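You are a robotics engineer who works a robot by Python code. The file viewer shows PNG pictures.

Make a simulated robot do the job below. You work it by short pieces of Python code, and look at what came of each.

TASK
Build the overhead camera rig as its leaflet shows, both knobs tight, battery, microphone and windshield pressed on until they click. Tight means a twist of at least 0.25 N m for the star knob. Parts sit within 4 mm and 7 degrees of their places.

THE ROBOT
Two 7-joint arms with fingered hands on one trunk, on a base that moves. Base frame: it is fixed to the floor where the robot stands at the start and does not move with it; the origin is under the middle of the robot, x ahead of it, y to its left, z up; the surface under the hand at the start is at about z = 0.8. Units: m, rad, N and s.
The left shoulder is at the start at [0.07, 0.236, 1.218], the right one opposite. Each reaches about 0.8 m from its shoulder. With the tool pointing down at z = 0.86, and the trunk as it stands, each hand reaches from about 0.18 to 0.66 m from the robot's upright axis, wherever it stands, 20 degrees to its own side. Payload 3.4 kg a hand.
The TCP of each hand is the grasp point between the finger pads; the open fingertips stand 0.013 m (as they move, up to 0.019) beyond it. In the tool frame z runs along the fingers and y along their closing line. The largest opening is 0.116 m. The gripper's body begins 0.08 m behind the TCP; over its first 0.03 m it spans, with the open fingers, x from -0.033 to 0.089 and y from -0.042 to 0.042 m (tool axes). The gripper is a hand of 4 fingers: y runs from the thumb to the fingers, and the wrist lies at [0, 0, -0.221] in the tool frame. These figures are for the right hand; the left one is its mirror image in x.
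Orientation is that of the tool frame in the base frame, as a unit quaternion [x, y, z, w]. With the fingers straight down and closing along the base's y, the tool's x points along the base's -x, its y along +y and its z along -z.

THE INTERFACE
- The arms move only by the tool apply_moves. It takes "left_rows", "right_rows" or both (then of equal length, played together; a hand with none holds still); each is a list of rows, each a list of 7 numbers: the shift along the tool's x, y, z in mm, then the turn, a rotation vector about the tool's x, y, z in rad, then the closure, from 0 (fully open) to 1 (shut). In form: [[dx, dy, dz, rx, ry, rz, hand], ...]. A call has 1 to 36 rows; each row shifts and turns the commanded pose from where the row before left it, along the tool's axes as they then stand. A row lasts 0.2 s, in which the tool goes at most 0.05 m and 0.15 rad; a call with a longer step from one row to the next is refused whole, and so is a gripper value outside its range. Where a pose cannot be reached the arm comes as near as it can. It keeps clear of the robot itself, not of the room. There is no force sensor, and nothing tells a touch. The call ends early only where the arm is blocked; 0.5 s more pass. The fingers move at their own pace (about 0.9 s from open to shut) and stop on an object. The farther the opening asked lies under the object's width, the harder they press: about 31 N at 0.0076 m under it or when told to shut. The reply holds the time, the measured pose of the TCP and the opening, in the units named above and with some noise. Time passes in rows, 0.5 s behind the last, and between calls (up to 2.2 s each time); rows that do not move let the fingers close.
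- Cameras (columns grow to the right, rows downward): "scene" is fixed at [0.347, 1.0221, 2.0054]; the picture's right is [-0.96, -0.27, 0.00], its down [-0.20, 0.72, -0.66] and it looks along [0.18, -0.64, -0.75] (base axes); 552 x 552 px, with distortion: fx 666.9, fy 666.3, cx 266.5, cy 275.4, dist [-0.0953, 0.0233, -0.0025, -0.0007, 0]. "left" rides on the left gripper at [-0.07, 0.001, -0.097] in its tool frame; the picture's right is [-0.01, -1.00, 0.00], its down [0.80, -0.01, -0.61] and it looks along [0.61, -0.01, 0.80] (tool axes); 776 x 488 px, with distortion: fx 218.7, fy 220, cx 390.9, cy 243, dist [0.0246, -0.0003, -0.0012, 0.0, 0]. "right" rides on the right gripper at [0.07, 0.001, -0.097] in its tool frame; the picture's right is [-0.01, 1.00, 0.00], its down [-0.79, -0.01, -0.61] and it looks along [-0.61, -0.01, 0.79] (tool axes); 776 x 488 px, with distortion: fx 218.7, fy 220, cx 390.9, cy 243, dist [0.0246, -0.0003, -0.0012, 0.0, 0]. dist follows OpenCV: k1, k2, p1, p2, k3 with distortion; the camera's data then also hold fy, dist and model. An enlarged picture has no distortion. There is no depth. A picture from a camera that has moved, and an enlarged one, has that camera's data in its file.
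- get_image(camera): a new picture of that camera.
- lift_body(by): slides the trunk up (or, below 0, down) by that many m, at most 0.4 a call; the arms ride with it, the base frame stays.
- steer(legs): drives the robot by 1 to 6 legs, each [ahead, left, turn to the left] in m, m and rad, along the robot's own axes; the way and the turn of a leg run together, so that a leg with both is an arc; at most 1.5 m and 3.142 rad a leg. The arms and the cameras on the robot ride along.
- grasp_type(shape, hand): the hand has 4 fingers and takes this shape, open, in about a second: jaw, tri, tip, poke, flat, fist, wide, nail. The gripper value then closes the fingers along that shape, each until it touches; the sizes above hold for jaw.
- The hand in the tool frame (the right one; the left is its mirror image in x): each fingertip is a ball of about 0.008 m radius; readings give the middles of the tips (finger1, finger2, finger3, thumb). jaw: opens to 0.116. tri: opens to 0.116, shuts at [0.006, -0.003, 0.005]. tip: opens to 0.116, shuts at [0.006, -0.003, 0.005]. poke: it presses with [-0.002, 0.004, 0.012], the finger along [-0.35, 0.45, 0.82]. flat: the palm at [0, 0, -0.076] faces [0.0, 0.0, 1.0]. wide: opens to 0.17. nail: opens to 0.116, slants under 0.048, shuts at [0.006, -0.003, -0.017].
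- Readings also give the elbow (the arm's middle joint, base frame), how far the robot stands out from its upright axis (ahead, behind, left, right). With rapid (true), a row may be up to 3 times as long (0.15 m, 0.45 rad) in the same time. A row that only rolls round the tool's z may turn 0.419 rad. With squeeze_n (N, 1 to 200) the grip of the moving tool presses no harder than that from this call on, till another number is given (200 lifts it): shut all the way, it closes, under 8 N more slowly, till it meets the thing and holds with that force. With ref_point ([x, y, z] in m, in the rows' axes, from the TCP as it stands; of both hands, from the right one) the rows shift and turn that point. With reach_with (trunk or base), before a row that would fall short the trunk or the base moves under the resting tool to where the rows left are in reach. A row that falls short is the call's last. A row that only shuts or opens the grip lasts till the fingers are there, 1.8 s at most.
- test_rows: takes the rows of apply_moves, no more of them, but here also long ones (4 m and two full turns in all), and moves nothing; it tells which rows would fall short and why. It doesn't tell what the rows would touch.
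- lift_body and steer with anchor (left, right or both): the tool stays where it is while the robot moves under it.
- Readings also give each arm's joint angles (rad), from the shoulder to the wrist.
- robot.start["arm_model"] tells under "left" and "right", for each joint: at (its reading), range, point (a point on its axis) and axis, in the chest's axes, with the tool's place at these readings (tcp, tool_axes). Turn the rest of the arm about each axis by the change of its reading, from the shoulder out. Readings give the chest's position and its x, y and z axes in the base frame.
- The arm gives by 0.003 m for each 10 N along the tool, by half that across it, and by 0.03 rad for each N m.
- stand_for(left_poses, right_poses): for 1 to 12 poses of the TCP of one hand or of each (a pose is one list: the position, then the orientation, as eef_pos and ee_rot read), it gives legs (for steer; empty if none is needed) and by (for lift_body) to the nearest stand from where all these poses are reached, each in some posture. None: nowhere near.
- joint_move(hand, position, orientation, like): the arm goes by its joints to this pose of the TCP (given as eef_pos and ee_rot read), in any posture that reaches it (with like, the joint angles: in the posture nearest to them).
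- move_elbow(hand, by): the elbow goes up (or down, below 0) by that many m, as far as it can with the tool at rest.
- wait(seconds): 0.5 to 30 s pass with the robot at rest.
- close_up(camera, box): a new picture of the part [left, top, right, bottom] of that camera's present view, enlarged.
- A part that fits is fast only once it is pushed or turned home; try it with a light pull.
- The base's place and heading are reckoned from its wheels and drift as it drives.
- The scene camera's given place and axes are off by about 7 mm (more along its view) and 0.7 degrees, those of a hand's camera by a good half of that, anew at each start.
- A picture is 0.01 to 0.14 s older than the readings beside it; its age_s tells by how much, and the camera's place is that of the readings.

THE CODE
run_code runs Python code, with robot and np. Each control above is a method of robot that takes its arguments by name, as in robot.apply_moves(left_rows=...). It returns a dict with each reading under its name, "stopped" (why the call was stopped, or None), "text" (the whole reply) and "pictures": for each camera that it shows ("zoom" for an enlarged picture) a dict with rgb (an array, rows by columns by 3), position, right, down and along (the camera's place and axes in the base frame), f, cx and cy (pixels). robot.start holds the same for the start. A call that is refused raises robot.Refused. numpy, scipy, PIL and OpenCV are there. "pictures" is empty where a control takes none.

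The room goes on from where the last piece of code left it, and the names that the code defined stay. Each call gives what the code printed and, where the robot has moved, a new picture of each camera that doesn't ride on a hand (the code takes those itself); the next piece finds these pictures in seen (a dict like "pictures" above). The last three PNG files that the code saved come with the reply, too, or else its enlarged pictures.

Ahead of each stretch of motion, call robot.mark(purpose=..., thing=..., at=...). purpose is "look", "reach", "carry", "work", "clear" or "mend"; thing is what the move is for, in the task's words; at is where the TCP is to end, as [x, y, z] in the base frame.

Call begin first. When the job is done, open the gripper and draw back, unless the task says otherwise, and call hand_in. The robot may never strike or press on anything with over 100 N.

Request:
begin()

```text
The code runs in /workdir/runs/start0.
t: 0.0
left_eef_pos: [0.5171, 0.2653, 1.0835]
left_ee_rot: [0.0, 1.0, 0.0, -0.001]
left_gripper_width: 0.1158
left_shape: jaw
left_fingertips: [[-0.0189, 0.0659, 0.0046], [0.0196, 0.066, 0.005], [0.0194, -0.0665, 0.0051], [-0.0191, -0.0665, 0.0051]]
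left_joint angles: [1.522, 0.859, -1.234, 1.548, -1.613, 1.868, -0.892]
left_elbow: [0.2687, 0.4261, 1.2154]
right_eef_pos: [0.4599, -0.2057, 1.0109]
right_ee_rot: [0.0, 1.0, 0.0, -0.002]
right_gripper_width: 0.1161
right_shape: jaw
right_fingertips: [[0.019, 0.0663, 0.0054], [-0.0191, 0.0665, 0.0057], [-0.0195, -0.0662, 0.0054], [0.0183, -0.0657, 0.0048]]
right_joint angles: [1.075, 0.805, -0.927, 1.88, -1.827, 1.92, 2.491]
right_elbow: [0.2601, -0.4182, 1.1347]
trunk travel left (down, up): [-0.725, 0.215]
robot x, y, heading: [0.0005, -0.0028, -0.001]
stands out: [0.613, 0.263, 0.498, 0.493]
chest position: [0.0039, 0.0005, 1.218]
chest axes: [[1.0, 0.0, -0.003], [0.0, 1.0, -0.0001], [0.003, 0.0001, 1.0]]
at 0 s; pictures: scene
```

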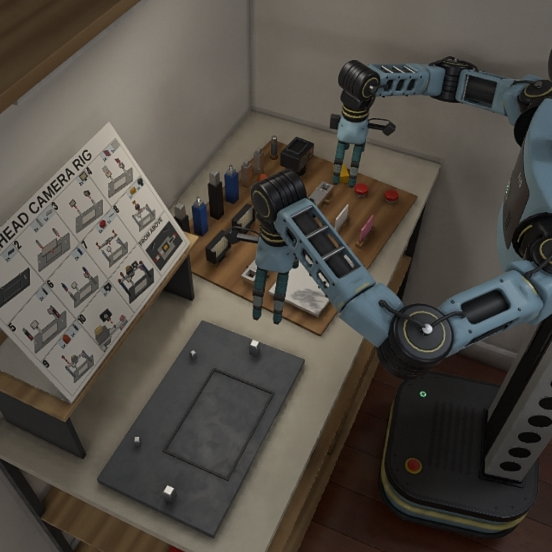

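```python
import numpy as np, cv2, json
from PIL import Image
print(robot.start.keys())
print(robot.start["arm_model"])
def save(p,name,scale=1):
    im=Image.fromarray(p['rgb'])
    if scale!=1: im=im.resize((int(im.width*scale),int(im.height*scale)),Image.LANCZOS)
    im.save(name)
r=robot.close_up(camera="scene",box=[0,110,200,410])
print({k:(v if k!='rgb' else v.shape) for k,v in r['pictures']['zoom'].items()})
save(r['pictures']['zoom'],'a.png')
r=robot.get_image(camera='left'); save(r['pictures']['left'],'b.png')
print({k:(v if k!='rgb' else v.shape) for k,v in r['pictures']['left'].items()})
r=robot.get_image(camera='right'); save(r['pictures']['right'],'c.png')
```

```text
dict_keys(['stopped', 'text', 't', 'left_eef_pos', 'left_ee_rot', 'left_gripper_width', 'left_shape', 'left_fingertips', 'left_joint angles', 'left_elbow', 'right_eef_pos', 'right_ee_rot', 'right_gripper_width', 'right_shape', 'right_fingertips', 'right_joint angles', 'right_elbow', 'trunk travel left (down, up)', 'robot x, y, heading', 'stands out', 'chest position', 'chest axes', 'pictures', 'arm_model'])
{'left': {'at': [1.52175, 0.8587, -1.2343, 1.54863, -1.61216, 1.86768, -0.89239], 'range': [[-1.15192, 2.96706], [-0.40143, 2.56563], [-2.56563, 2.56563], [0.03491, 2.51327], [-2.86234, 2.86234], [-2.00713, 2.00713], [-3.00197, 3.00197]], 'point': [[0.0664, 0.169, 0.0003], [0.0664, 0.2359, 0.0003], [0.1199, 0.298, -0.0021], [0.2658, 0.4253, 0.0006], [0.3562, 0.3891, 0.0284], [0.5096, 0.2653, 0.0895], [0.5099, 0.2653, 0.0345]], 'axis': [[0.0, -1.0, -0.0001], [0.046, -0.0001, 0.9989], [-0.6527, -0.757, 0.0299], [0.2062, -0.2156, -0.9545], [-0.7433, 0.5998, -0.2961], [0.6273, 0.7788, 0.003], [-0.0047, 0.0, 1.0]], 'slides': [False, False, False, False, False, False, False], 'tcp': [0.5107, 0.2653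, -0.132], 'tool_axes': [[-1.0, -0.0004, -0.0047], [-0.0004, 1.0, 0.0], [0.0047, 0.0, -1.0]]}, 'right': {'at': [1.07582, 0.8039, -0.9259, 1.87937, -1.82701, 1.92056, 2.49024], 'range': [[-1.15192, 2.96706], [-0.40143, 2.56563], [-2.56563, 2.56563], [0.03491, 2.51327], [-2.86234, 2.86234], [-2.00713, 2.00713], [-3.00197, 3.00197]], 'point': [[0.0664, -0.1694, 0.0003], [0.0664, -0.2363, 0.0003], [0.1165, -0.2953, -0.0266], [0.2563, -0.4173, -0.082], [0.3351, -0.3596, -0.0552], [0.4523, -0.2054, 0.0161], [0.4526, -0.2054, -0.0389]], 'axis': [[0.0, -1.0, -0.0001], [-0.4723, 0.0001, -0.8814], [0.6116, -0.7201, -0.3278], [-0.004, -0.4172, 0.9088], [0.568, 0.747, 0.3455], [-0.7952, 0.6064, -0.0039], [0.0049, 0.0, -1.0]], 'slides': [False, False, False, False, False, False, False], 'tcp': [0.4534, -0.2054, -0.2053], 'tool_axes': [[-1.0, 0.0001, -0.0049], [0.0001, 1.0, 0.0], [0.0049, 0.0, -1.0]]}}
{'position': array([0.347 , 1.0221, 2.0054]), 'right': array([-0.9622, -0.2722,  0.    ]), 'down': array([-0.204 ,  0.7211, -0.6622]), 'along': array([ 0.1802, -0.6372, -0.7494]), 'f': 1202.8, 'cx': 539.8, 'cy': 303.4, 'age_s': 0.045, 'rgb': (552, 552, 3)}
{'position': array([0.5866, 0.2661, 1.1782]), 'right': array([ 9.1e-03, -1.0e+00,  4.0e-04]), 'down': array([-0.794 , -0.007 ,  0.6079]), 'along': array([-0.6078, -0.0059, -0.794 ]), 'f': 218.7, 'cx': 390.9, 'cy': 243.0, 'fy': 220.0, 'dist': array([ 0.0246, -0.0003, -0.0012,  0.    ,  0.    ]), 'model': 'radial', 'age_s': 0.045, 'rgb': (488, 776, 3)}
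at 0 s; pictures: a.png, b.png, c.png
```

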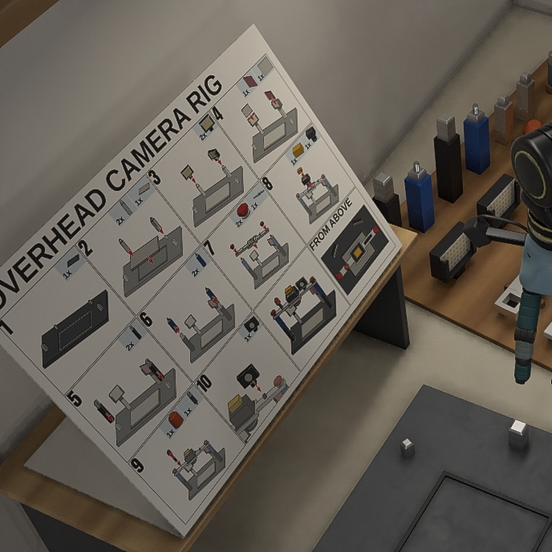

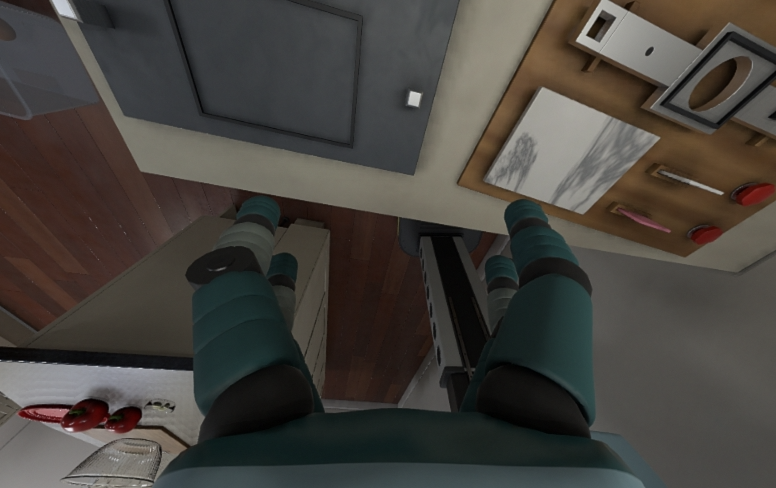

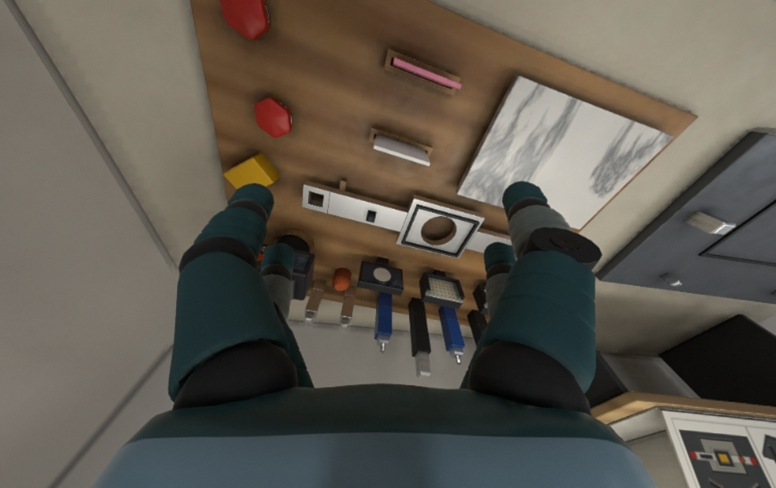

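```python
def cam_project(p,X):
    X=np.atleast_2d(np.array(X,float))-np.array(p['position'])
    x=X@np.array(p['right']);y=X@np.array(p['down']);z=X@np.array(p['along'])
    x=x/z;y=y/z
    if 'dist' in p and p['dist'] is not None:
        k1,k2,p1,p2,k3=p['dist'];r2=x*x+y*y
        rad=1+k1*r2+k2*r2**2+k3*r2**3
        x,y=x*rad+2*p1*x*y+p2*(r2+2*x*x), y*rad+p1*(r2+2*y*y)+2*p2*x*y
    return np.stack([p['f']*x+p['cx'],p.get('fy',p['f'])*y+p['cy']],-1)
def cam_ray(p,uv):
    uv=np.atleast_2d(np.array(uv,float))
    K=np.array([[p['f'],0,p['cx']],[0,p.get('fy',p['f']),p['cy']],[0,0,1]])
    d=np.array(p['dist'],float) if 'dist' in p and p['dist'] is not None else np.zeros(5)
    n=cv2.undistortPointsIter(uv.reshape(-1,1,2),K,d,None,None,(3,50,1e-9)).reshape(-1,2)
    D=n[:,:1]*np.array(p['right'])+n[:,1:]*np.array(p['down'])+np.array(p['along'])
    return D/np.linalg.norm(D,axis=1,keepdims=True)
def hit(p,uv,z):
    D=cam_ray(p,uv);o=np.array(p['position'])
    t=(z-o[2])/D[:,2]
    return o+D*t[:,None]
def tri(obs):
    A=np.zeros((3,3));b=np.zeros(3)
    for p,uv in obs:
        d=cam_ray(p,uv)[0];M=np.eye(3)-np.outer(d,d);A+=M;b+=M@np.array(p['position'])
    X=np.linalg.solve(A,b)
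    return X,[np.round(cam_project(p,X)[0]-np.array(uv),1) for p,uv in obs]
def mosaic(cam,box,step):
    ps=[]
    for y in range(box[1],box[3],step-6):
        for x in range(box[0],box[2],step-6):
            x0=min(x,552-step);y0=min(y,552-step)
            ps.append(robot.close_up(camera=cam,box=[x0,y0,x0+step,y0+step])['pictures']['zoom'])
    return ps
def render(ps,X):
    sh=X.shape[:2];out=np.zeros(sh+(3,),np.float32);W=np.zeros(sh,np.float32)
    for p in ps:
        uv=cam_project(p,X.reshape(-1,3)).reshape(sh+(2,)).astype(np.float32)
        h,w=p['rgb'].shape[:2]
        front=((X-np.array(p['position']))@np.array(p['along']))>0
        m=np.clip(np.minimum(np.minimum(uv[...,0],w-1-uv[...,0]),np.minimum(uv[...,1],h-1-uv[...,1])),0,30)*front
        im=cv2.remap(p['rgb'],uv[...,0],uv[...,1],cv2.INTER_CUBIC).astype(np.float32)
        out+=im*m[...,None];W+=m
    return np.clip(out/np.maximum(W,1e-6)[...,None],0,255).astype(np.uint8)
S0=robot.start['pictures']['scene']
print({k:v for k,v in S0.items() if k!='rgb'})
leaf=mosaic('scene',[0,115,200,410],92)
print(len(leaf))
# virtual pinhole
Z=robot.close_up(camera="scene",box=[0,110,200,410])['pictures']['zoom']
src=np.array([[0,330],[252,25],[400,250],[182,540]],np.float32)
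W_,H_=2100,1500
def rect(ps,Z,src,W_,H_,pad=0):
    dst=np.array([[pad,pad],[W_-pad,pad],[W_-pad,H_-pad],[pad,H_-pad]],np.float32)
    Hm=cv2.getPerspectiveTransform(dst,src)
    g=np.stack(np.meshgrid(np.arange(W_),np.arange(H_)),-1).astype(np.float32)
    uv=cv2.perspectiveTransform(g.reshape(-1,1,2),Hm).reshape(-1,2)
    D=(uv[:,:1]-Z['cx'])/Z['f']*Z['right']+(uv[:,1:]-Z['cy'])/Z['f']*Z['down']+Z['along']
    return render(ps,(Z['position']+D).reshape(H_,W_,3))
src=np.array([[-30,305],[252,25],[400,250],[182,540]],np.float32)
im=rect(leaf,Z,src,W_,H_,30)
im=np.clip(im*1.5,0,255).astype(np.uint8)
Image.fromarray(im).save('leaf.png')
```

```text
{'position': array([0.347 , 1.0221, 2.0054]), 'right': array([-0.9622, -0.2722,  0.    ]), 'down': array([-0.204 ,  0.7211, -0.6622]), 'along': array([ 0.1802, -0.6372, -0.7494]), 'f': 666.9, 'cx': 266.5, 'cy': 275.4, 'fy': 666.3, 'dist': array([-0.0953,  0.0233, -0.0025, -0.0007,  0.    ]), 'model': 'radial', 'age_s': 0.045}
12
at 0 s; pictures: none, as the robot has not moved
```

View /workdir/runs/start0/leaf.png

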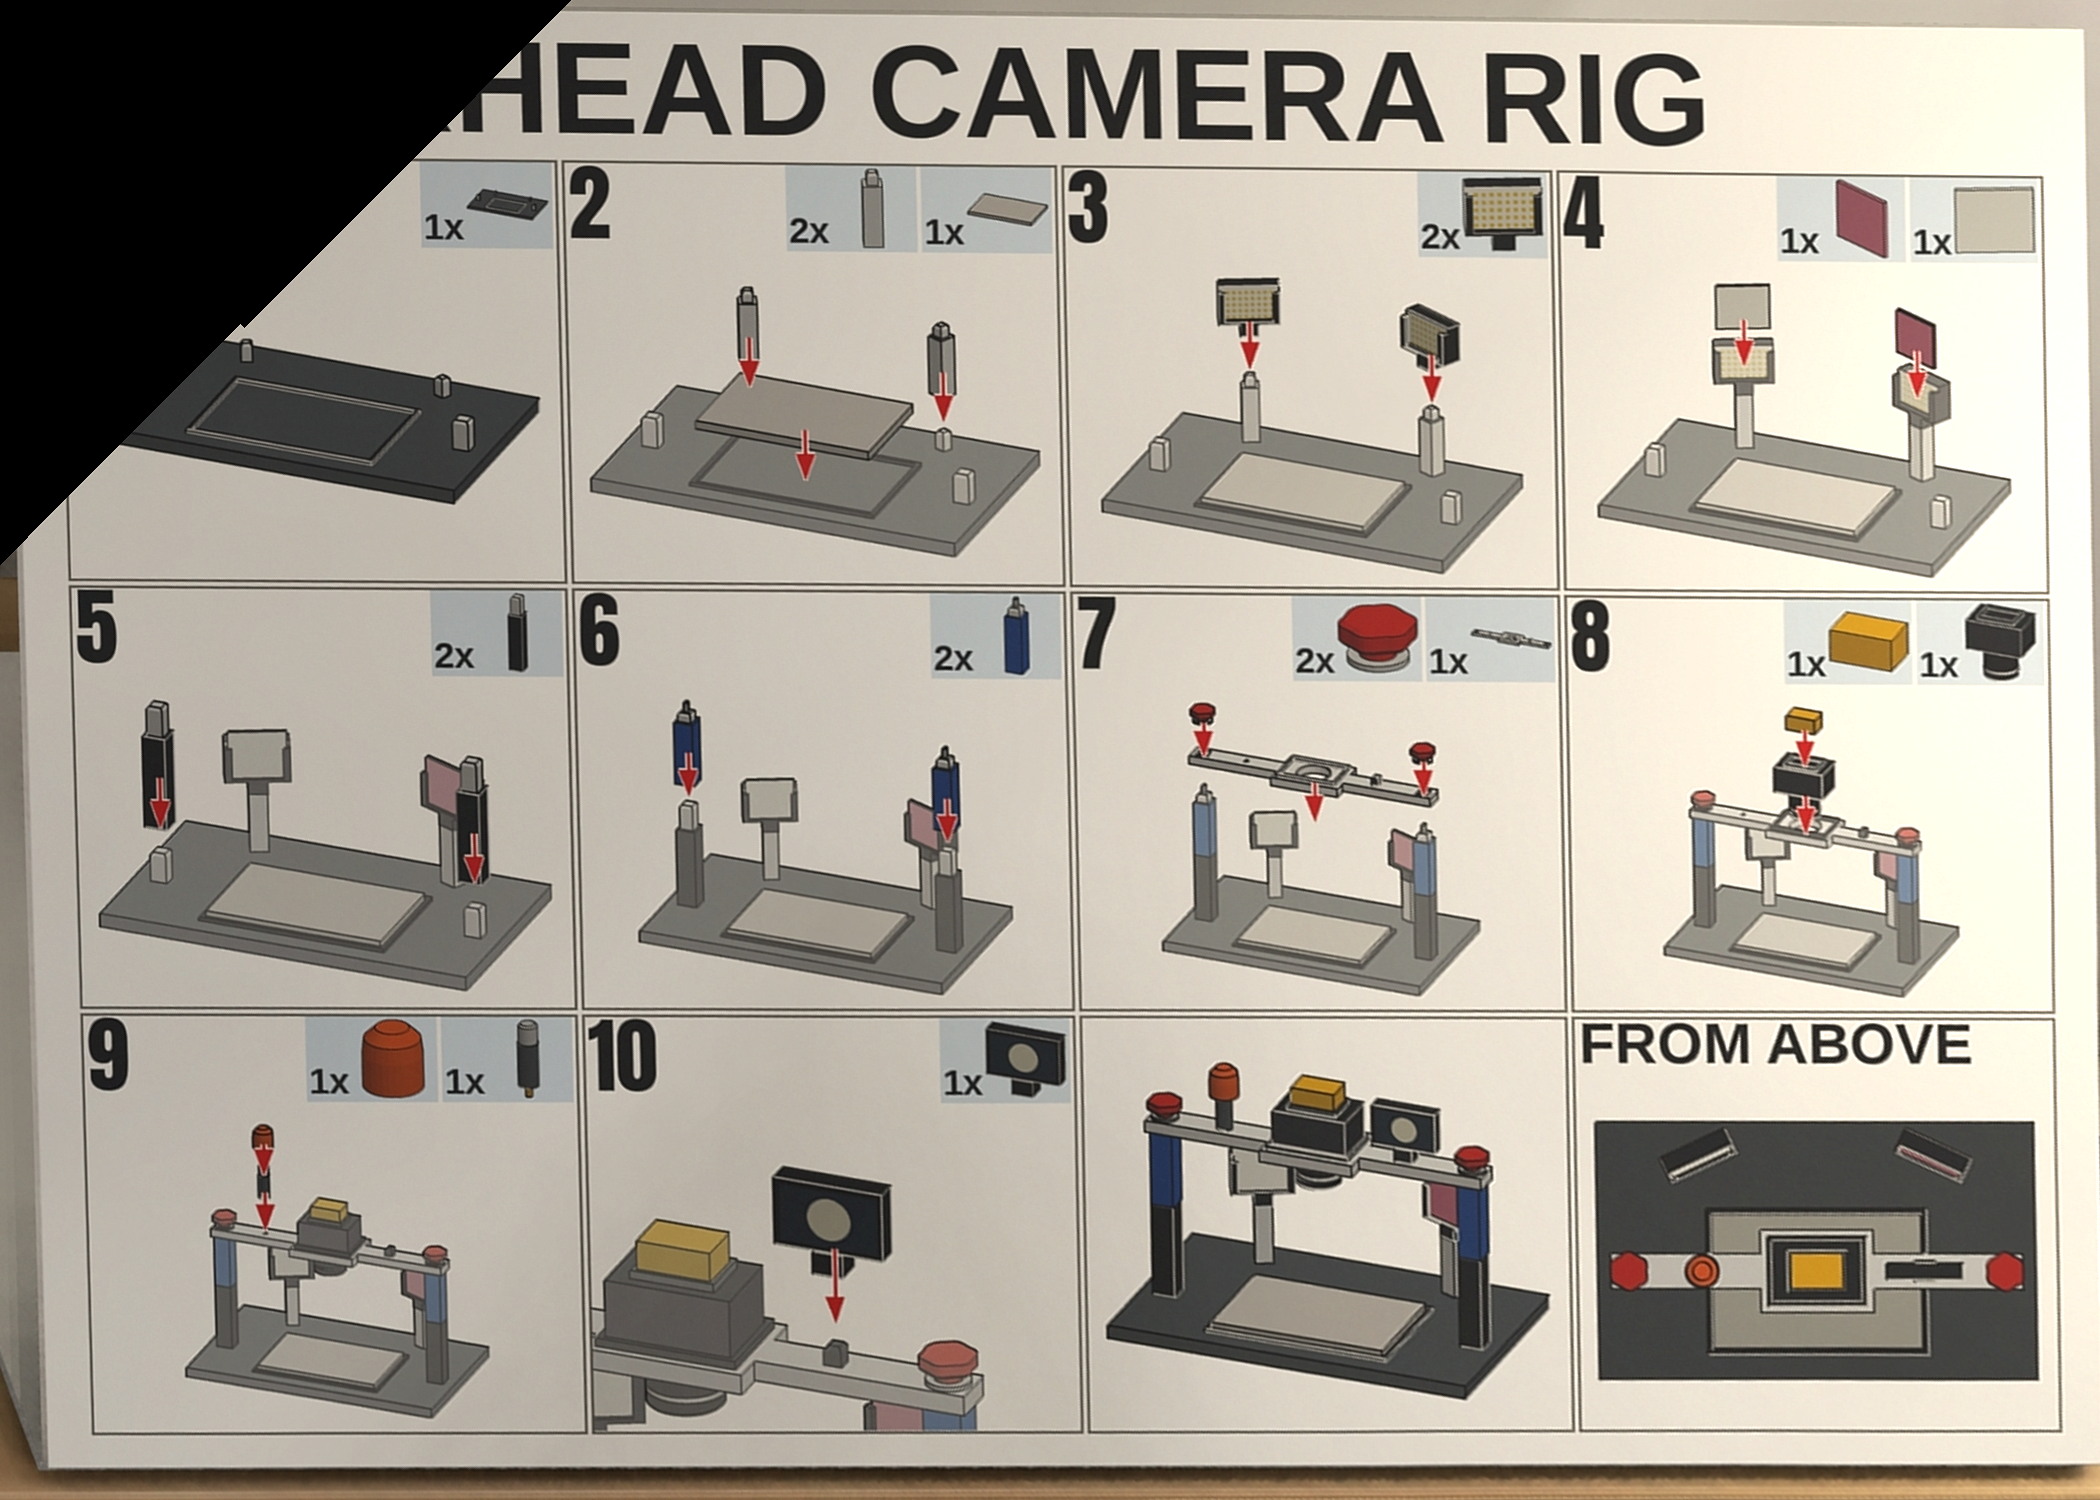

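```python
Image.fromarray(im).crop((560,160,2060,600)).resize((2250,660),Image.LANCZOS).save('a.png')
Image.fromarray(im).crop((560,1010,2070,1440)).resize((2265,645),Image.LANCZOS).save('b.png')
def stitch(cam,box,scale=5,step=92):
    ps=mosaic(cam,box,step)
    P=robot.get_image(camera=cam)['pictures'][cam]
    w=(box[2]-box[0])*scale;h=(box[3]-box[1])*scale
    g=np.stack(np.meshgrid(np.arange(w),np.arange(h)),-1).reshape(-1,2)
    V=dict(position=P['position'],right=P['right'],down=P['down'],along=P['along'],f=P['f']*scale,cx=(P['cx']-box[0])*scale,cy=(P['cy']-box[1])*scale)
    D=(g[:,:1]-V['cx'])/V['f']*V['right']+(g[:,1:]-V['cy'])/V['f']*V['down']+V['along']
    V['rgb']=render(ps,(V['position']+D).reshape(h,w,3))
    return V
def bright(a,g=0.7):
    return (255*(a/255.)**g).astype(np.uint8)
T0=stitch('scene',[165,120,425,340],6)
Image.fromarray(bright(T0['rgb'])).save('c.png')
```

```text
at 0 s; pictures: c.png
```

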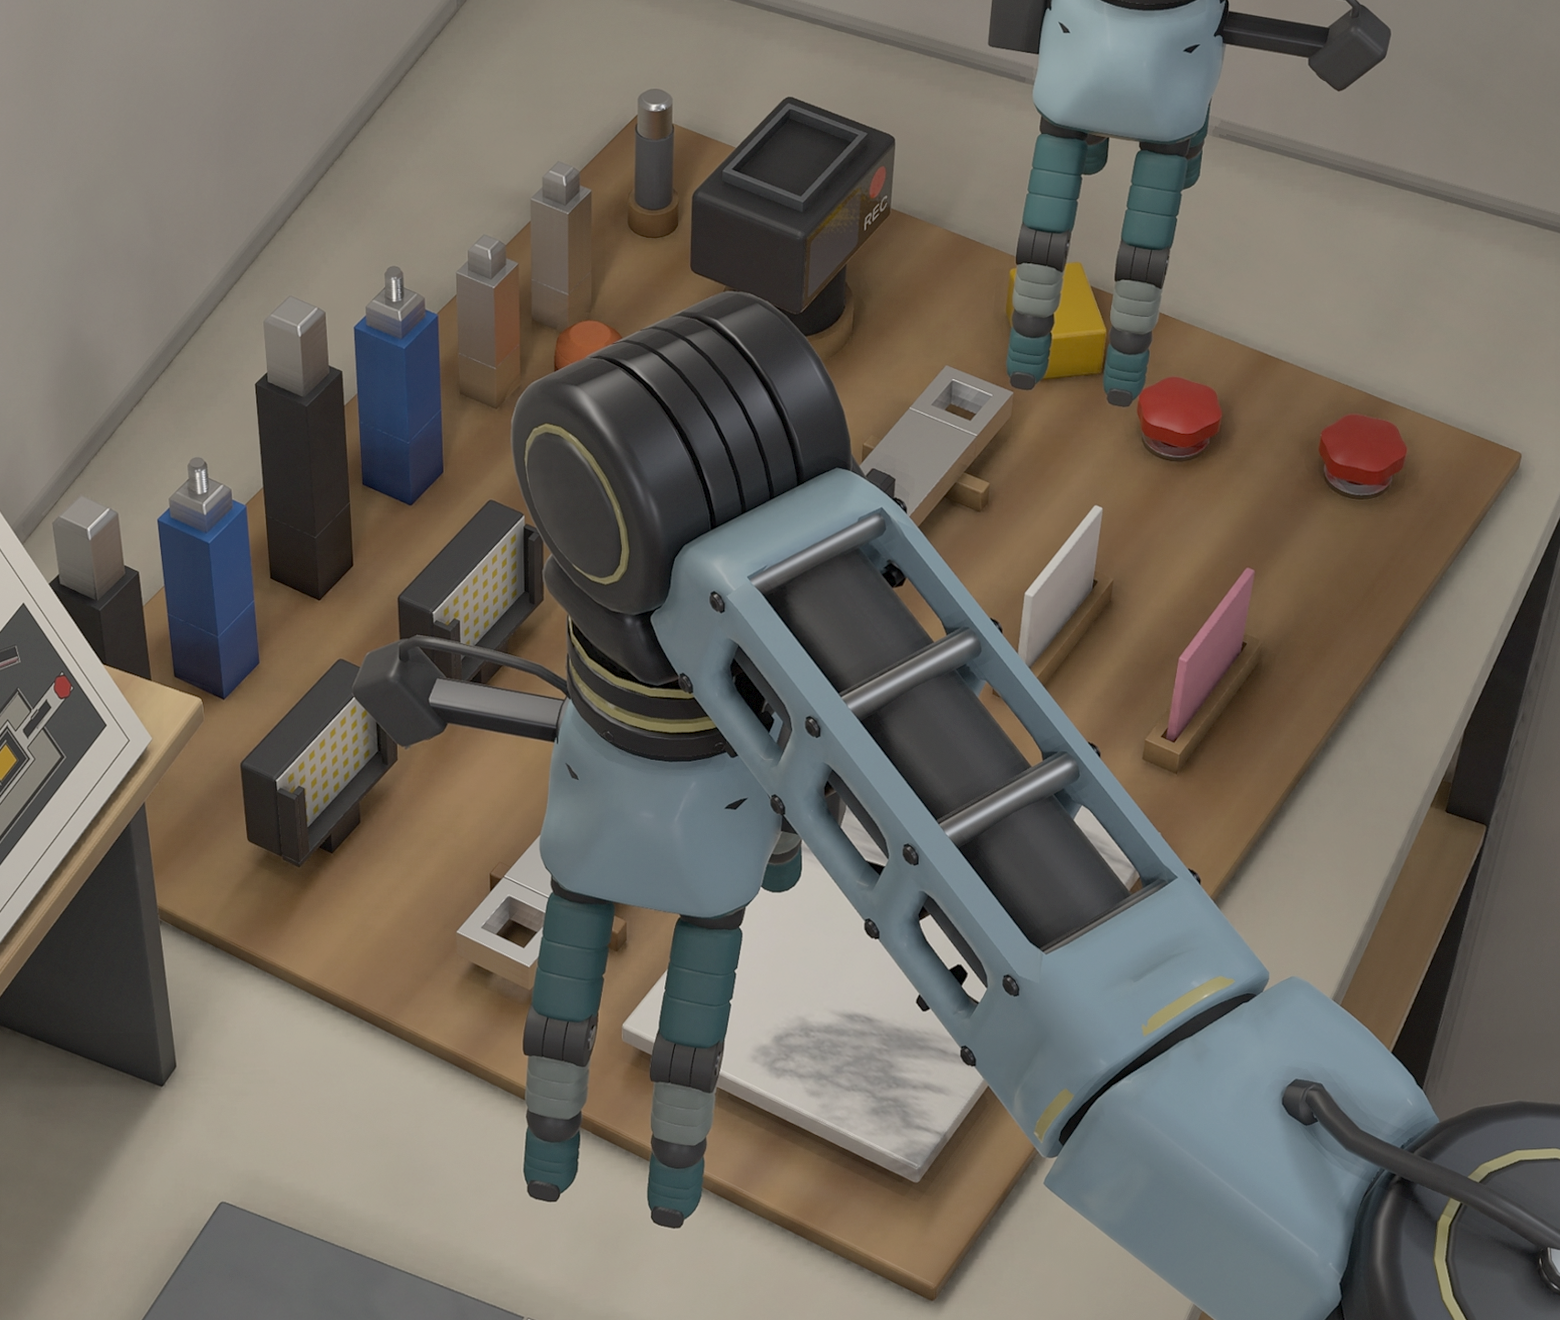

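View /workdir/runs/start0/a.png

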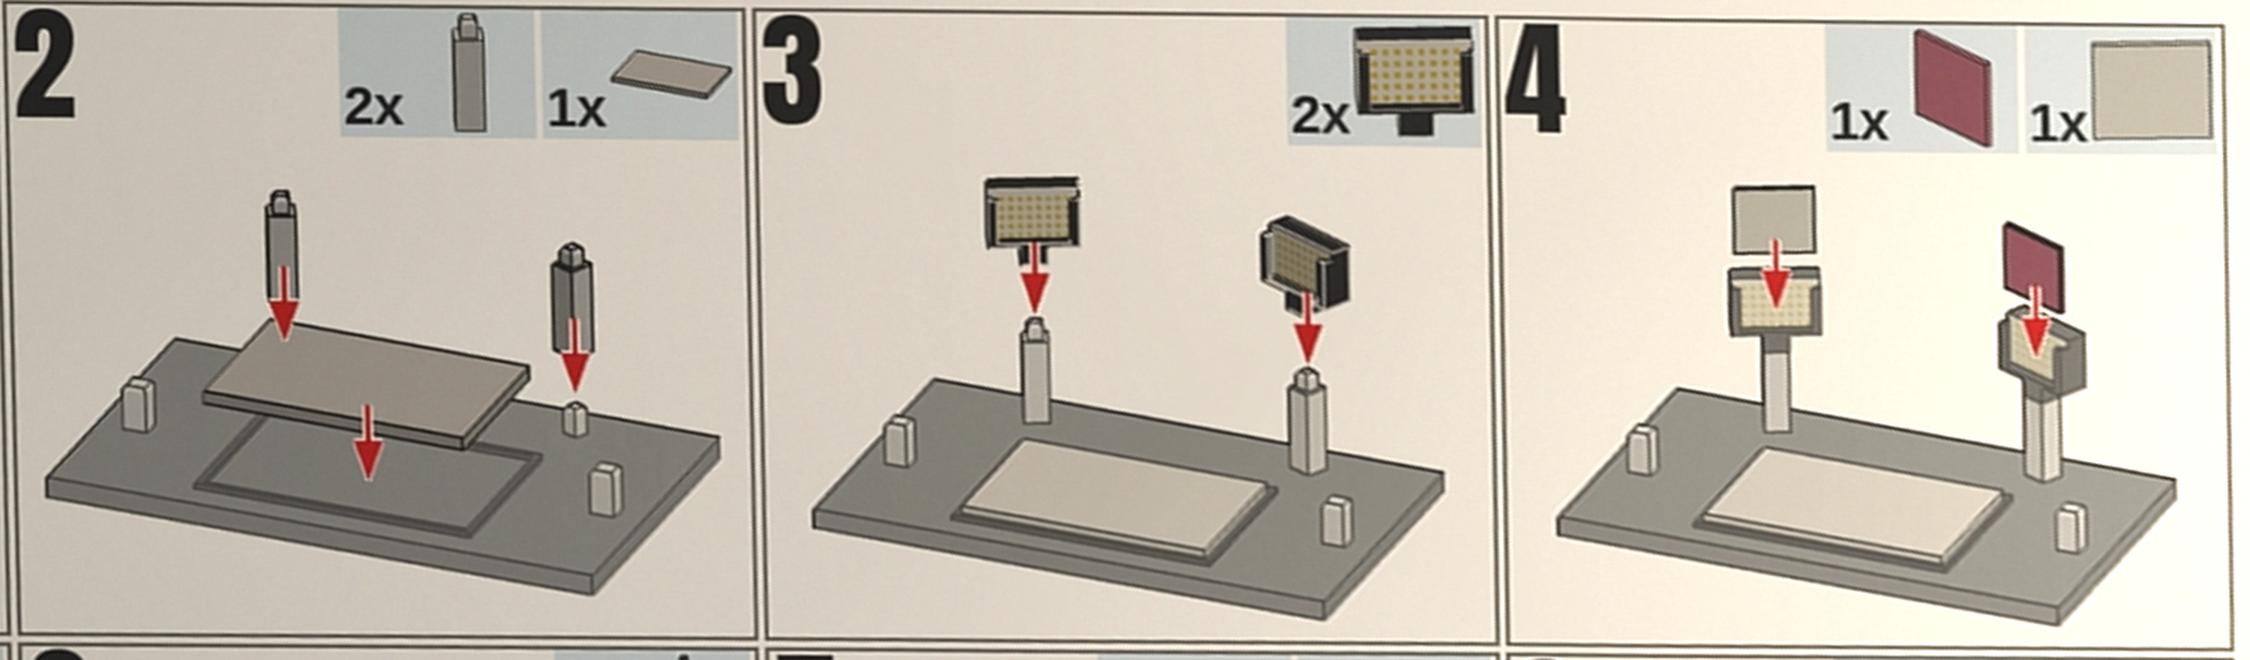

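View /workdir/runs/start0/b.png

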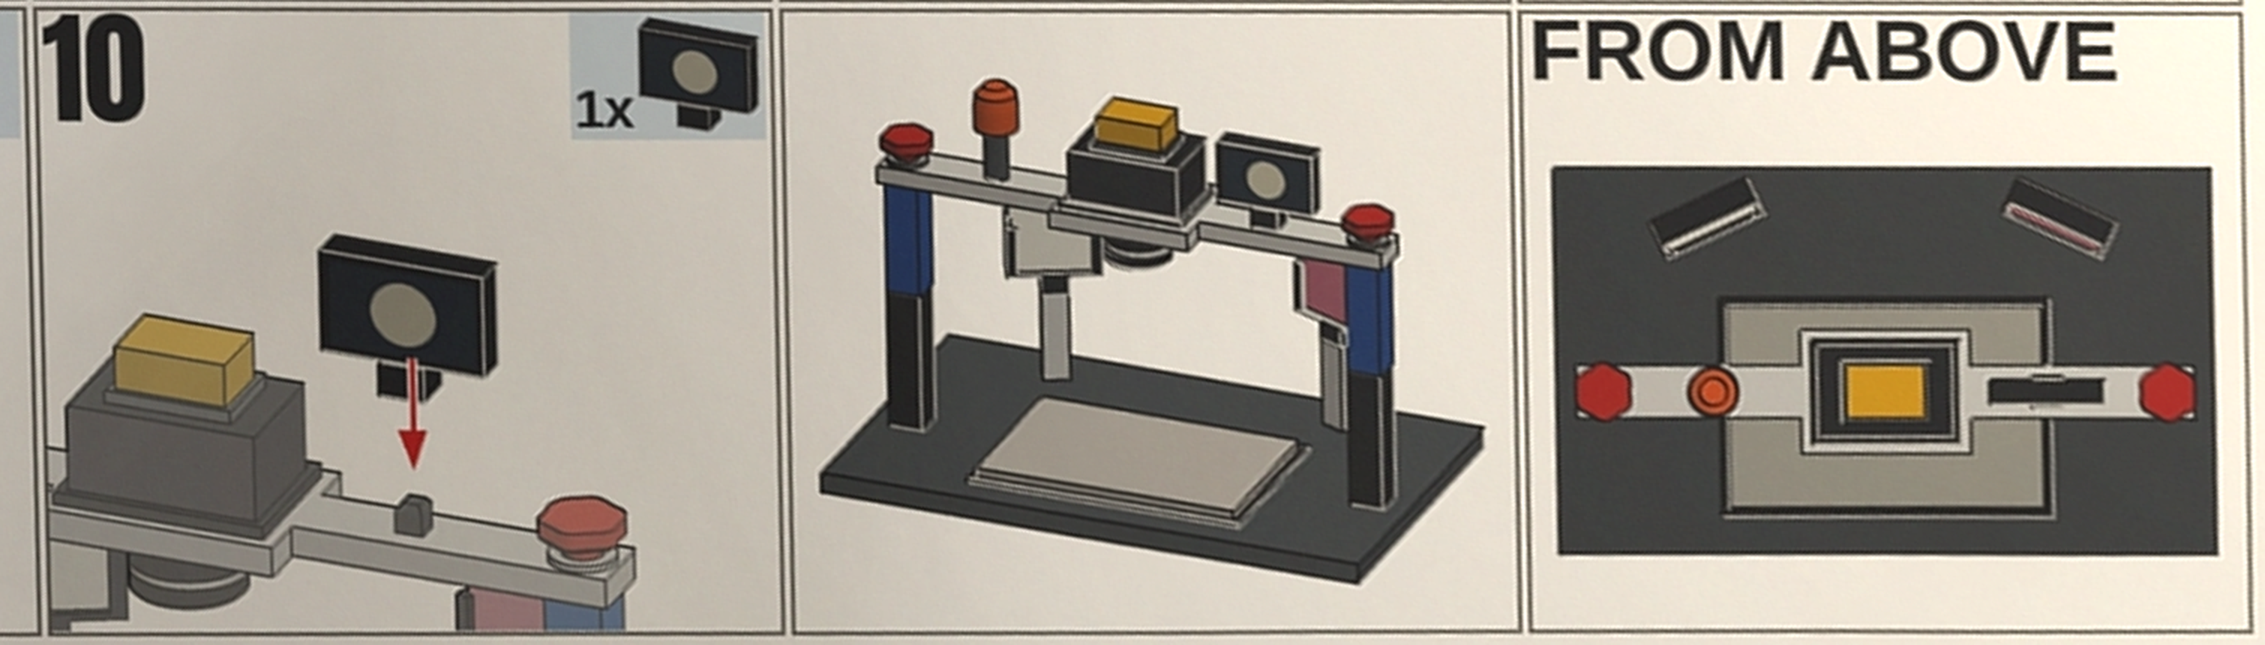

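```python
B0=stitch('scene',[90,305,320,545],5)
Image.fromarray(bright(B0['rgb'])).save('d.png')
def zoom(cam,box):
    return robot.close_up(camera=cam,box=list(map(int,box)))['pictures']['zoom']
R0=robot.get_image(camera='right')['pictures']['right']
L0=robot.get_image(camera='left')['pictures']['left']
z=zoom('right',[250,170,510,400]); print({k:(v if k!='rgb' else v.shape) for k,v in z.items()}); Image.fromarray(bright(z['rgb'])).save('e.png')
z=zoom('left',[450,0,776,280]); Image.fromarray(bright(z['rgb'])).save('f.png')
import time
```

```text
{'position': array([ 0.3899, -0.2048,  1.1075]), 'right': array([8.4e-03, 1.0e+00, 3.0e-04]), 'down': array([ 0.7951, -0.0069,  0.6064]), 'along': array([ 0.6064, -0.0048, -0.7951]), 'f': 469.8, 'cx': 410.7, 'cy': 155.3, 'age_s': 0.027, 'rgb': (487, 776, 3)}
at 0 s; pictures: d.png, e.png, f.png
```

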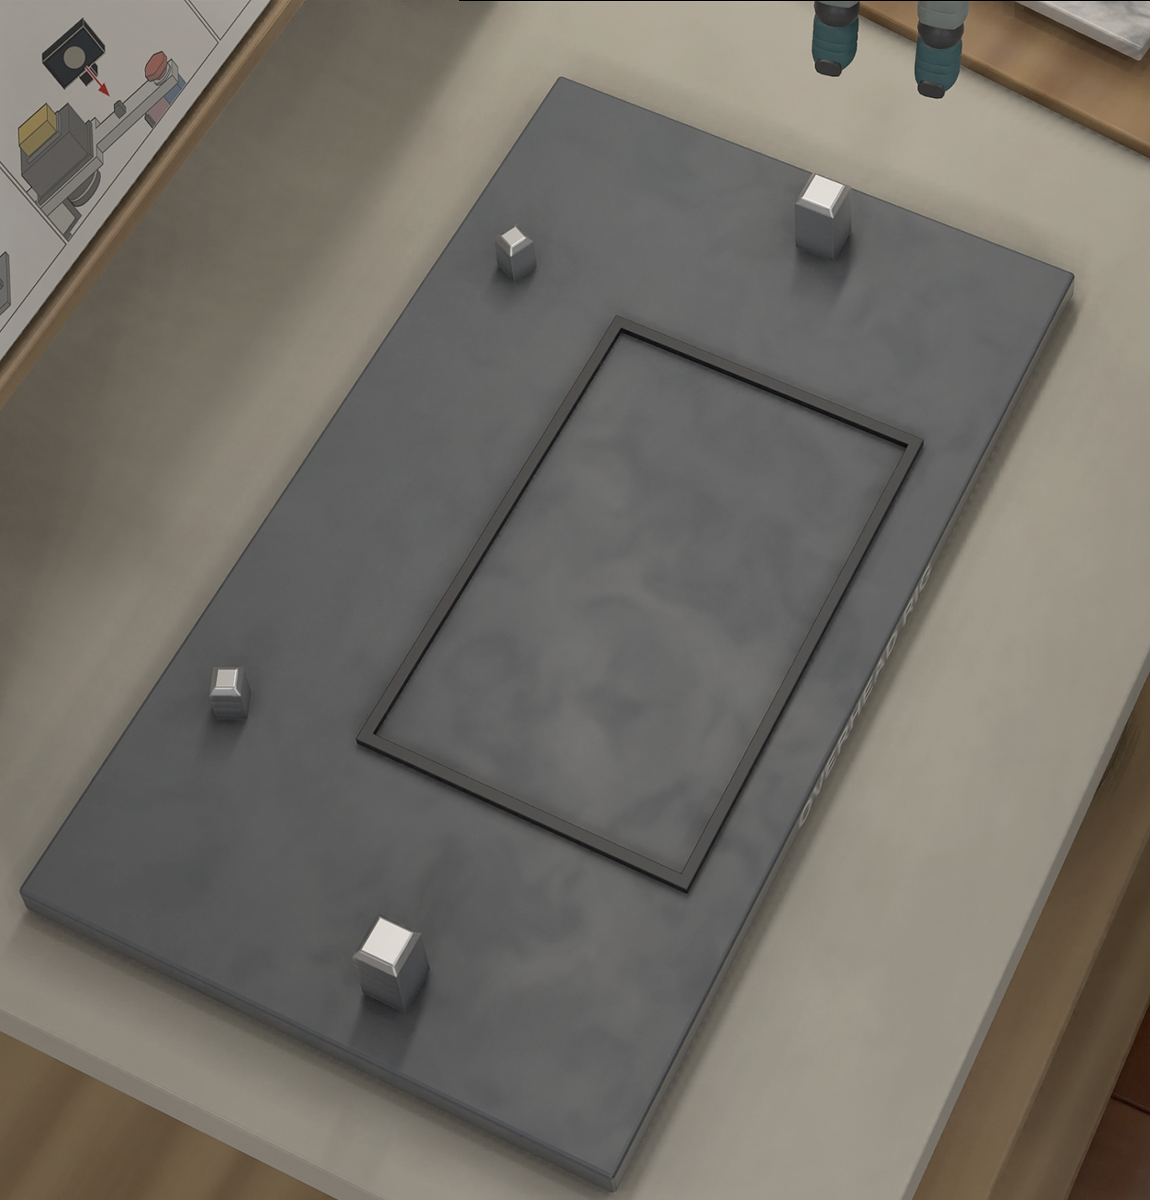

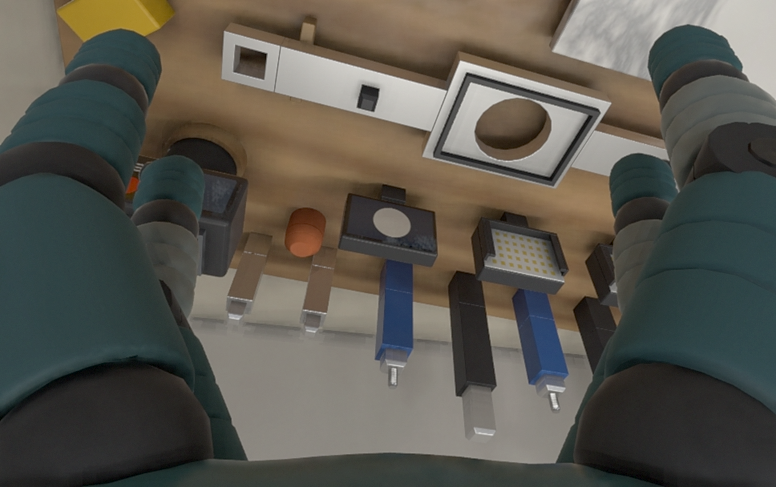

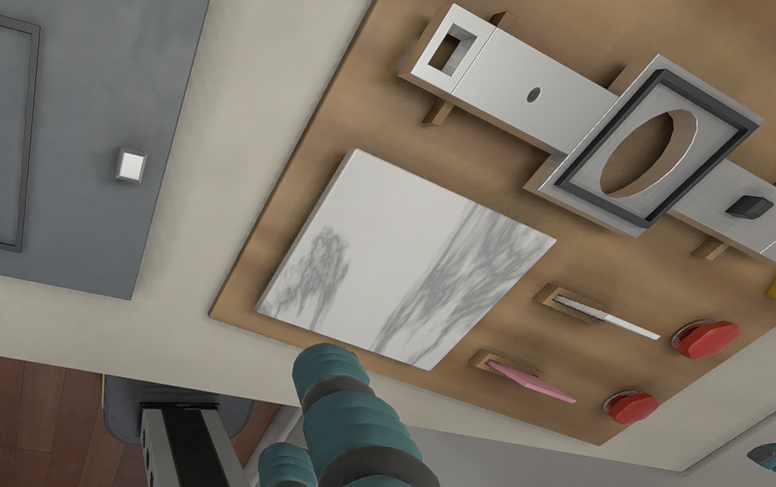

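```python
np.set_printoptions(precision=4,suppress=True,linewidth=160)
ZL=z
print(tri([(B0,(823,190)),(ZL,(131,165))]))
print(tri([(B0,(1074,274)),(ZL,(131,299))]))
print('tray corner',tri([(T0,(935,1293)),(ZL,(210,316)),(R0,(697,117))]))
print('tray corner2',tri([(T0,(1520,455)),(ZL,(600,445))]))
print('tile',tri([(T0,(918,1167)),(ZL,(255,310)),(R0,(672,137))]))
print('tile',tri([(T0,(622,1027)),(ZL,(355,149))]))
print('knob',tri([(T0,(1362,445)),(ZL,(634,410)),(R0,(243,12))]))
print('knob',tri([(T0,(1180,405)),(ZL,(708,340)),(R0,(272,117))]))
for n,uv in dict(c1=(560,77),c2=(1074,274),c3=(613,1177),c4=(20,890),f1=(622,333),f2=(908,447),f3=(682,873),f4=(375,734)).items(): print(n,hit(B0,uv,0.815))
for n,uv in dict(c1=(823,190),c2=(386,940),c3=(514,238),c4=(228,678)).items(): print(n,hit(B0,uv,0.84))
for n,uv in dict(mic=(655,222),post1=(562,315),post2=(490,390),blue1=(402,480),black1=(310,575),blue2=(215,672),led1=(335,835),tray=(640,113),cam=(805,320),bat=(1070,360)).items(): print(n,hit(T0,uv,0.805))
```

```text
(array([0.5772, 0.2463, 0.8836]), [array([34.5, -7.3]), array([ -9.1, -25.6])])
(array([0.4767, 0.2374, 0.8545]), [array([ 22.2, -13.4]), array([ -7.7, -10.8])])
tray corner (array([0.4492, 0.1485, 0.8163]), [array([54.5, 12.3]), array([  3. , -11.6]), array([-0.6, 10.9])])
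tray corner2 (array([ 0.3174, -0.2956,  0.8649]), [array([ 6.2, 29.8]), array([19.8,  1.9])])
tile (array([0.4645, 0.1138, 0.8381]), [array([55. , 20.6]), array([  7.2, -13. ]), array([ 0.9, 11.1])])
tile (array([0.583 , 0.1383, 0.9302]), [array([ 25.3, -19.5]), array([-13.4, -17.7])])
knob (array([ 0.365 , -0.3106,  0.8543]), [array([53.1, 15.2]), array([28.5, -5.7]), array([19.8, 21. ])])
knob (array([ 0.4406, -0.3242,  0.8429]), [array([62.5, 22.8]), array([ 29.1, -11. ]), array([ 9.7, 15.9])])
c1 [[0.736  0.1793 0.815 ]]
c2 [[0.4886 0.2198 0.815 ]]
c3 [[0.555  0.6357 0.815 ]]
c4 [[0.8024 0.5956 0.815 ]]
f1 [[0.6653 0.3009 0.815 ]]
f2 [[0.5342 0.3215 0.815 ]]
f3 [[0.5665 0.522  0.815 ]]
f4 [[0.6981 0.5006 0.815 ]]
c1 [[0.5992 0.2239 0.84  ]]
c2 [[0.6571 0.5859 0.84  ]]
c3 [[0.7179 0.2833 0.84  ]]
c4 [[0.7534 0.5052 0.84  ]]
mic [[ 0.7371 -0.4377  0.805 ]]
post1 [[ 0.7606 -0.3601  0.805 ]]
post2 [[ 0.7773 -0.3006  0.805 ]]
blue1 [[ 0.7973 -0.2319  0.805 ]]
black1 [[ 0.8171 -0.1627  0.805 ]]
blue2 [[ 0.8368 -0.0951  0.805 ]]
led1 [[ 0.758  -0.0192  0.805 ]]
tray [[ 0.7665 -0.517   0.805 ]]
cam [[ 0.6513 -0.3873  0.805 ]]
bat [[ 0.5277 -0.3929  0.805 ]]
at 0 s; pictures: none, as the robot has not moved
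```

```python
for i in range(5):
    r=robot.get_image(camera='left'); p=r['pictures']['left']
    print(p['position'],p['along'],p['right'],r.get('left_eef_pos'),r.get('left_ee_rot'),r.get('robot x, y, heading'),r.get('t'))
print(r.keys()); print(r['text'])
for i in range(3):
    z=zoom('left',[200,170,330,250]); print(z['position'],z['along'],z['f'],z['cx'],z['cy'],z['rgb'].shape)
Image.fromarray(bright(z['rgb'])).save('a.png')
z=zoom('left',[150,160,630,460]);Image.fromarray(bright(z['rgb'])).save('b.png')
import os;print(os.cpu_count()); import scipy;print(scipy.__version__,cv2.__version__)
```

```text
[0.5866 0.2661 1.1782] [-0.6078 -0.0059 -0.794 ] [ 0.0091 -1.      0.0004] None None None None
[0.5866 0.2661 1.1782] [-0.6078 -0.0059 -0.794 ] [ 0.0091 -1.      0.0004] None None None None
[0.5866 0.2661 1.1782] [-0.6078 -0.0059 -0.794 ] [ 0.0091 -1.      0.0004] None None None None
[0.5866 0.2661 1.1782] [-0.6078 -0.0059 -0.794 ] [ 0.0091 -1.      0.0004] None None None None
[0.5866 0.2661 1.1782] [-0.6078 -0.0059 -0.794 ] [ 0.0091 -1.      0.0004] None None None None
dict_keys(['stopped', 'text', 'taken', 'pictures'])
taken
[0.5866 0.2661 1.1782] [-0.6078 -0.0059 -0.794 ] 1337.1 1146.3 442.8 (487, 776, 3)
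[0.5866 0.2661 1.1782] [-0.6078 -0.0059 -0.794 ] 1337.1 1146.3 442.8 (487, 776, 3)
[0.5866 0.2661 1.1782] [-0.6078 -0.0059 -0.794 ] 1337.1 1146.3 442.8 (487, 776, 3)
2
1.16.1 4.12.0
at 0 s; pictures: a.png, b.png
```

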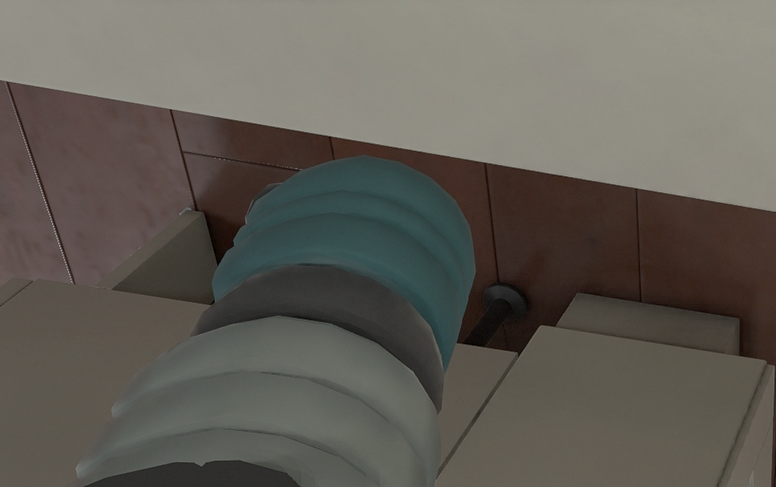

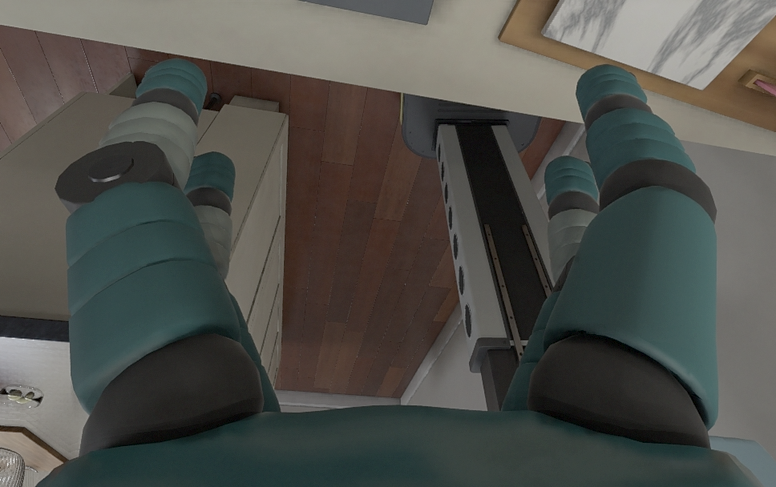

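```python
z=zoom('scene',[250,250,552,552]);Image.fromarray(bright(z['rgb'],0.5)).resize((1104,1104),Image.LANCZOS).save('a.png');ZB=z
print('table edge',hit(B0,[(1150,655),(915,1200),(0,1025)],0.8),hit(T0,[(1560,480),(1200,1315)],0.8))
print('table corners',hit(S0,[(440,163),(252,108),(0,440)],0.8))
for zz in (0.95,1.0): print('shelf',hit(S0,[(199,237),(70,420)],zz))
print('shelf foot',hit(S0,[(194,300),(84,458)],0.8))
print(tri([(R0,(660,405)),(S0,(199,237))]))
```

```text
table edge [[0.4185 0.3784 0.8   ]
 [0.4517 0.6093 0.8   ]
 [0.7925 0.6399 0.8   ]] [[ 0.3016 -0.3779  0.8   ]
 [ 0.3746  0.1197  0.8   ]]
table corners [[ 0.2756 -0.551   0.8   ]
 [ 0.8699 -0.6611  0.8   ]
 [ 1.0323  0.5704  0.8   ]]
shelf [[0.7765 0.0558 0.95  ]
 [0.8451 0.554  0.95  ]]
shelf [[0.7561 0.1016 1.    ]
 [0.8215 0.5762 1.    ]]
shelf foot [[0.779  0.1173 0.8   ]
 [0.8512 0.5566 0.8   ]]
(array([0.7389, 0.1264, 1.0112]), [array([-2.8, 11.4]), array([3.4, 6. ])])
at 0 s; pictures: a.png
```

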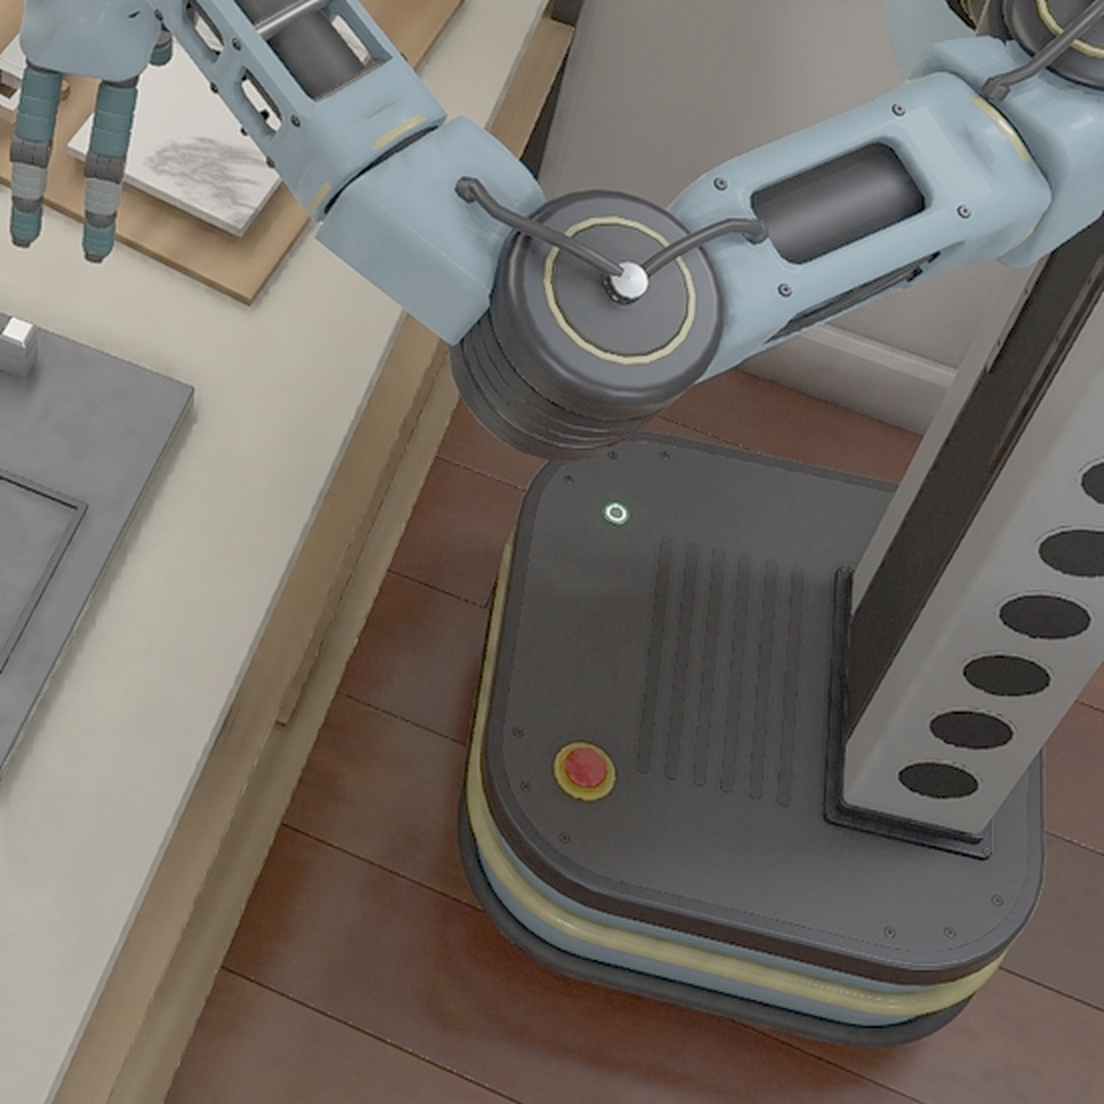

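```python
for zz in (0.1,0.2,0.3,0.4,0.5):
    print(zz,'low',hit(ZB,np.array([(435,460),(170,1100)])/2,zz)[:,:2].ravel(),'mid',hit(ZB,np.array([(420,430),(290,722)])/2,zz)[:,:2].ravel(),'basefront',hit(ZB,np.array([(505,540),(470,760),(800,1010)])/2,zz)[:,:2].ravel())
Image.fromarray(bright(robot.get_image(camera='scene')['pictures']['scene']['rgb'],0.5)).resize((1104,1104),Image.LANCZOS).save('a.png')
```

```text
0.1 low [ 0.3341 -0.2437  0.4339  0.3957] mid [ 0.3537 -0.2732  0.4104  0.0568] basefront [ 0.257  -0.1754  0.2532  0.0492 -0.0366  0.1899]
0.2 low [ 0.3348 -0.1773  0.4294  0.4286] mid [ 0.3533 -0.2052  0.4071  0.1075] basefront [ 0.2617 -0.1125  0.2581  0.1002 -0.0164  0.2335]
0.3 low [ 0.3354 -0.1108  0.4248  0.4615] mid [ 0.353  -0.1373  0.4037  0.1581] basefront [ 0.2664 -0.0497  0.2631  0.1513  0.0037  0.2772]
0.4 low [ 0.3361 -0.0444  0.4202  0.4943] mid [ 0.3526 -0.0693  0.4004  0.2088] basefront [0.2711 0.0132 0.268  0.2024 0.0238 0.3209]
0.5 low [0.3368 0.022  0.4157 0.5272] mid [ 0.3523 -0.0013  0.3971  0.2595] basefront [0.2759 0.076  0.2729 0.2534 0.044  0.3646]
at 0 s; pictures: a.png
```

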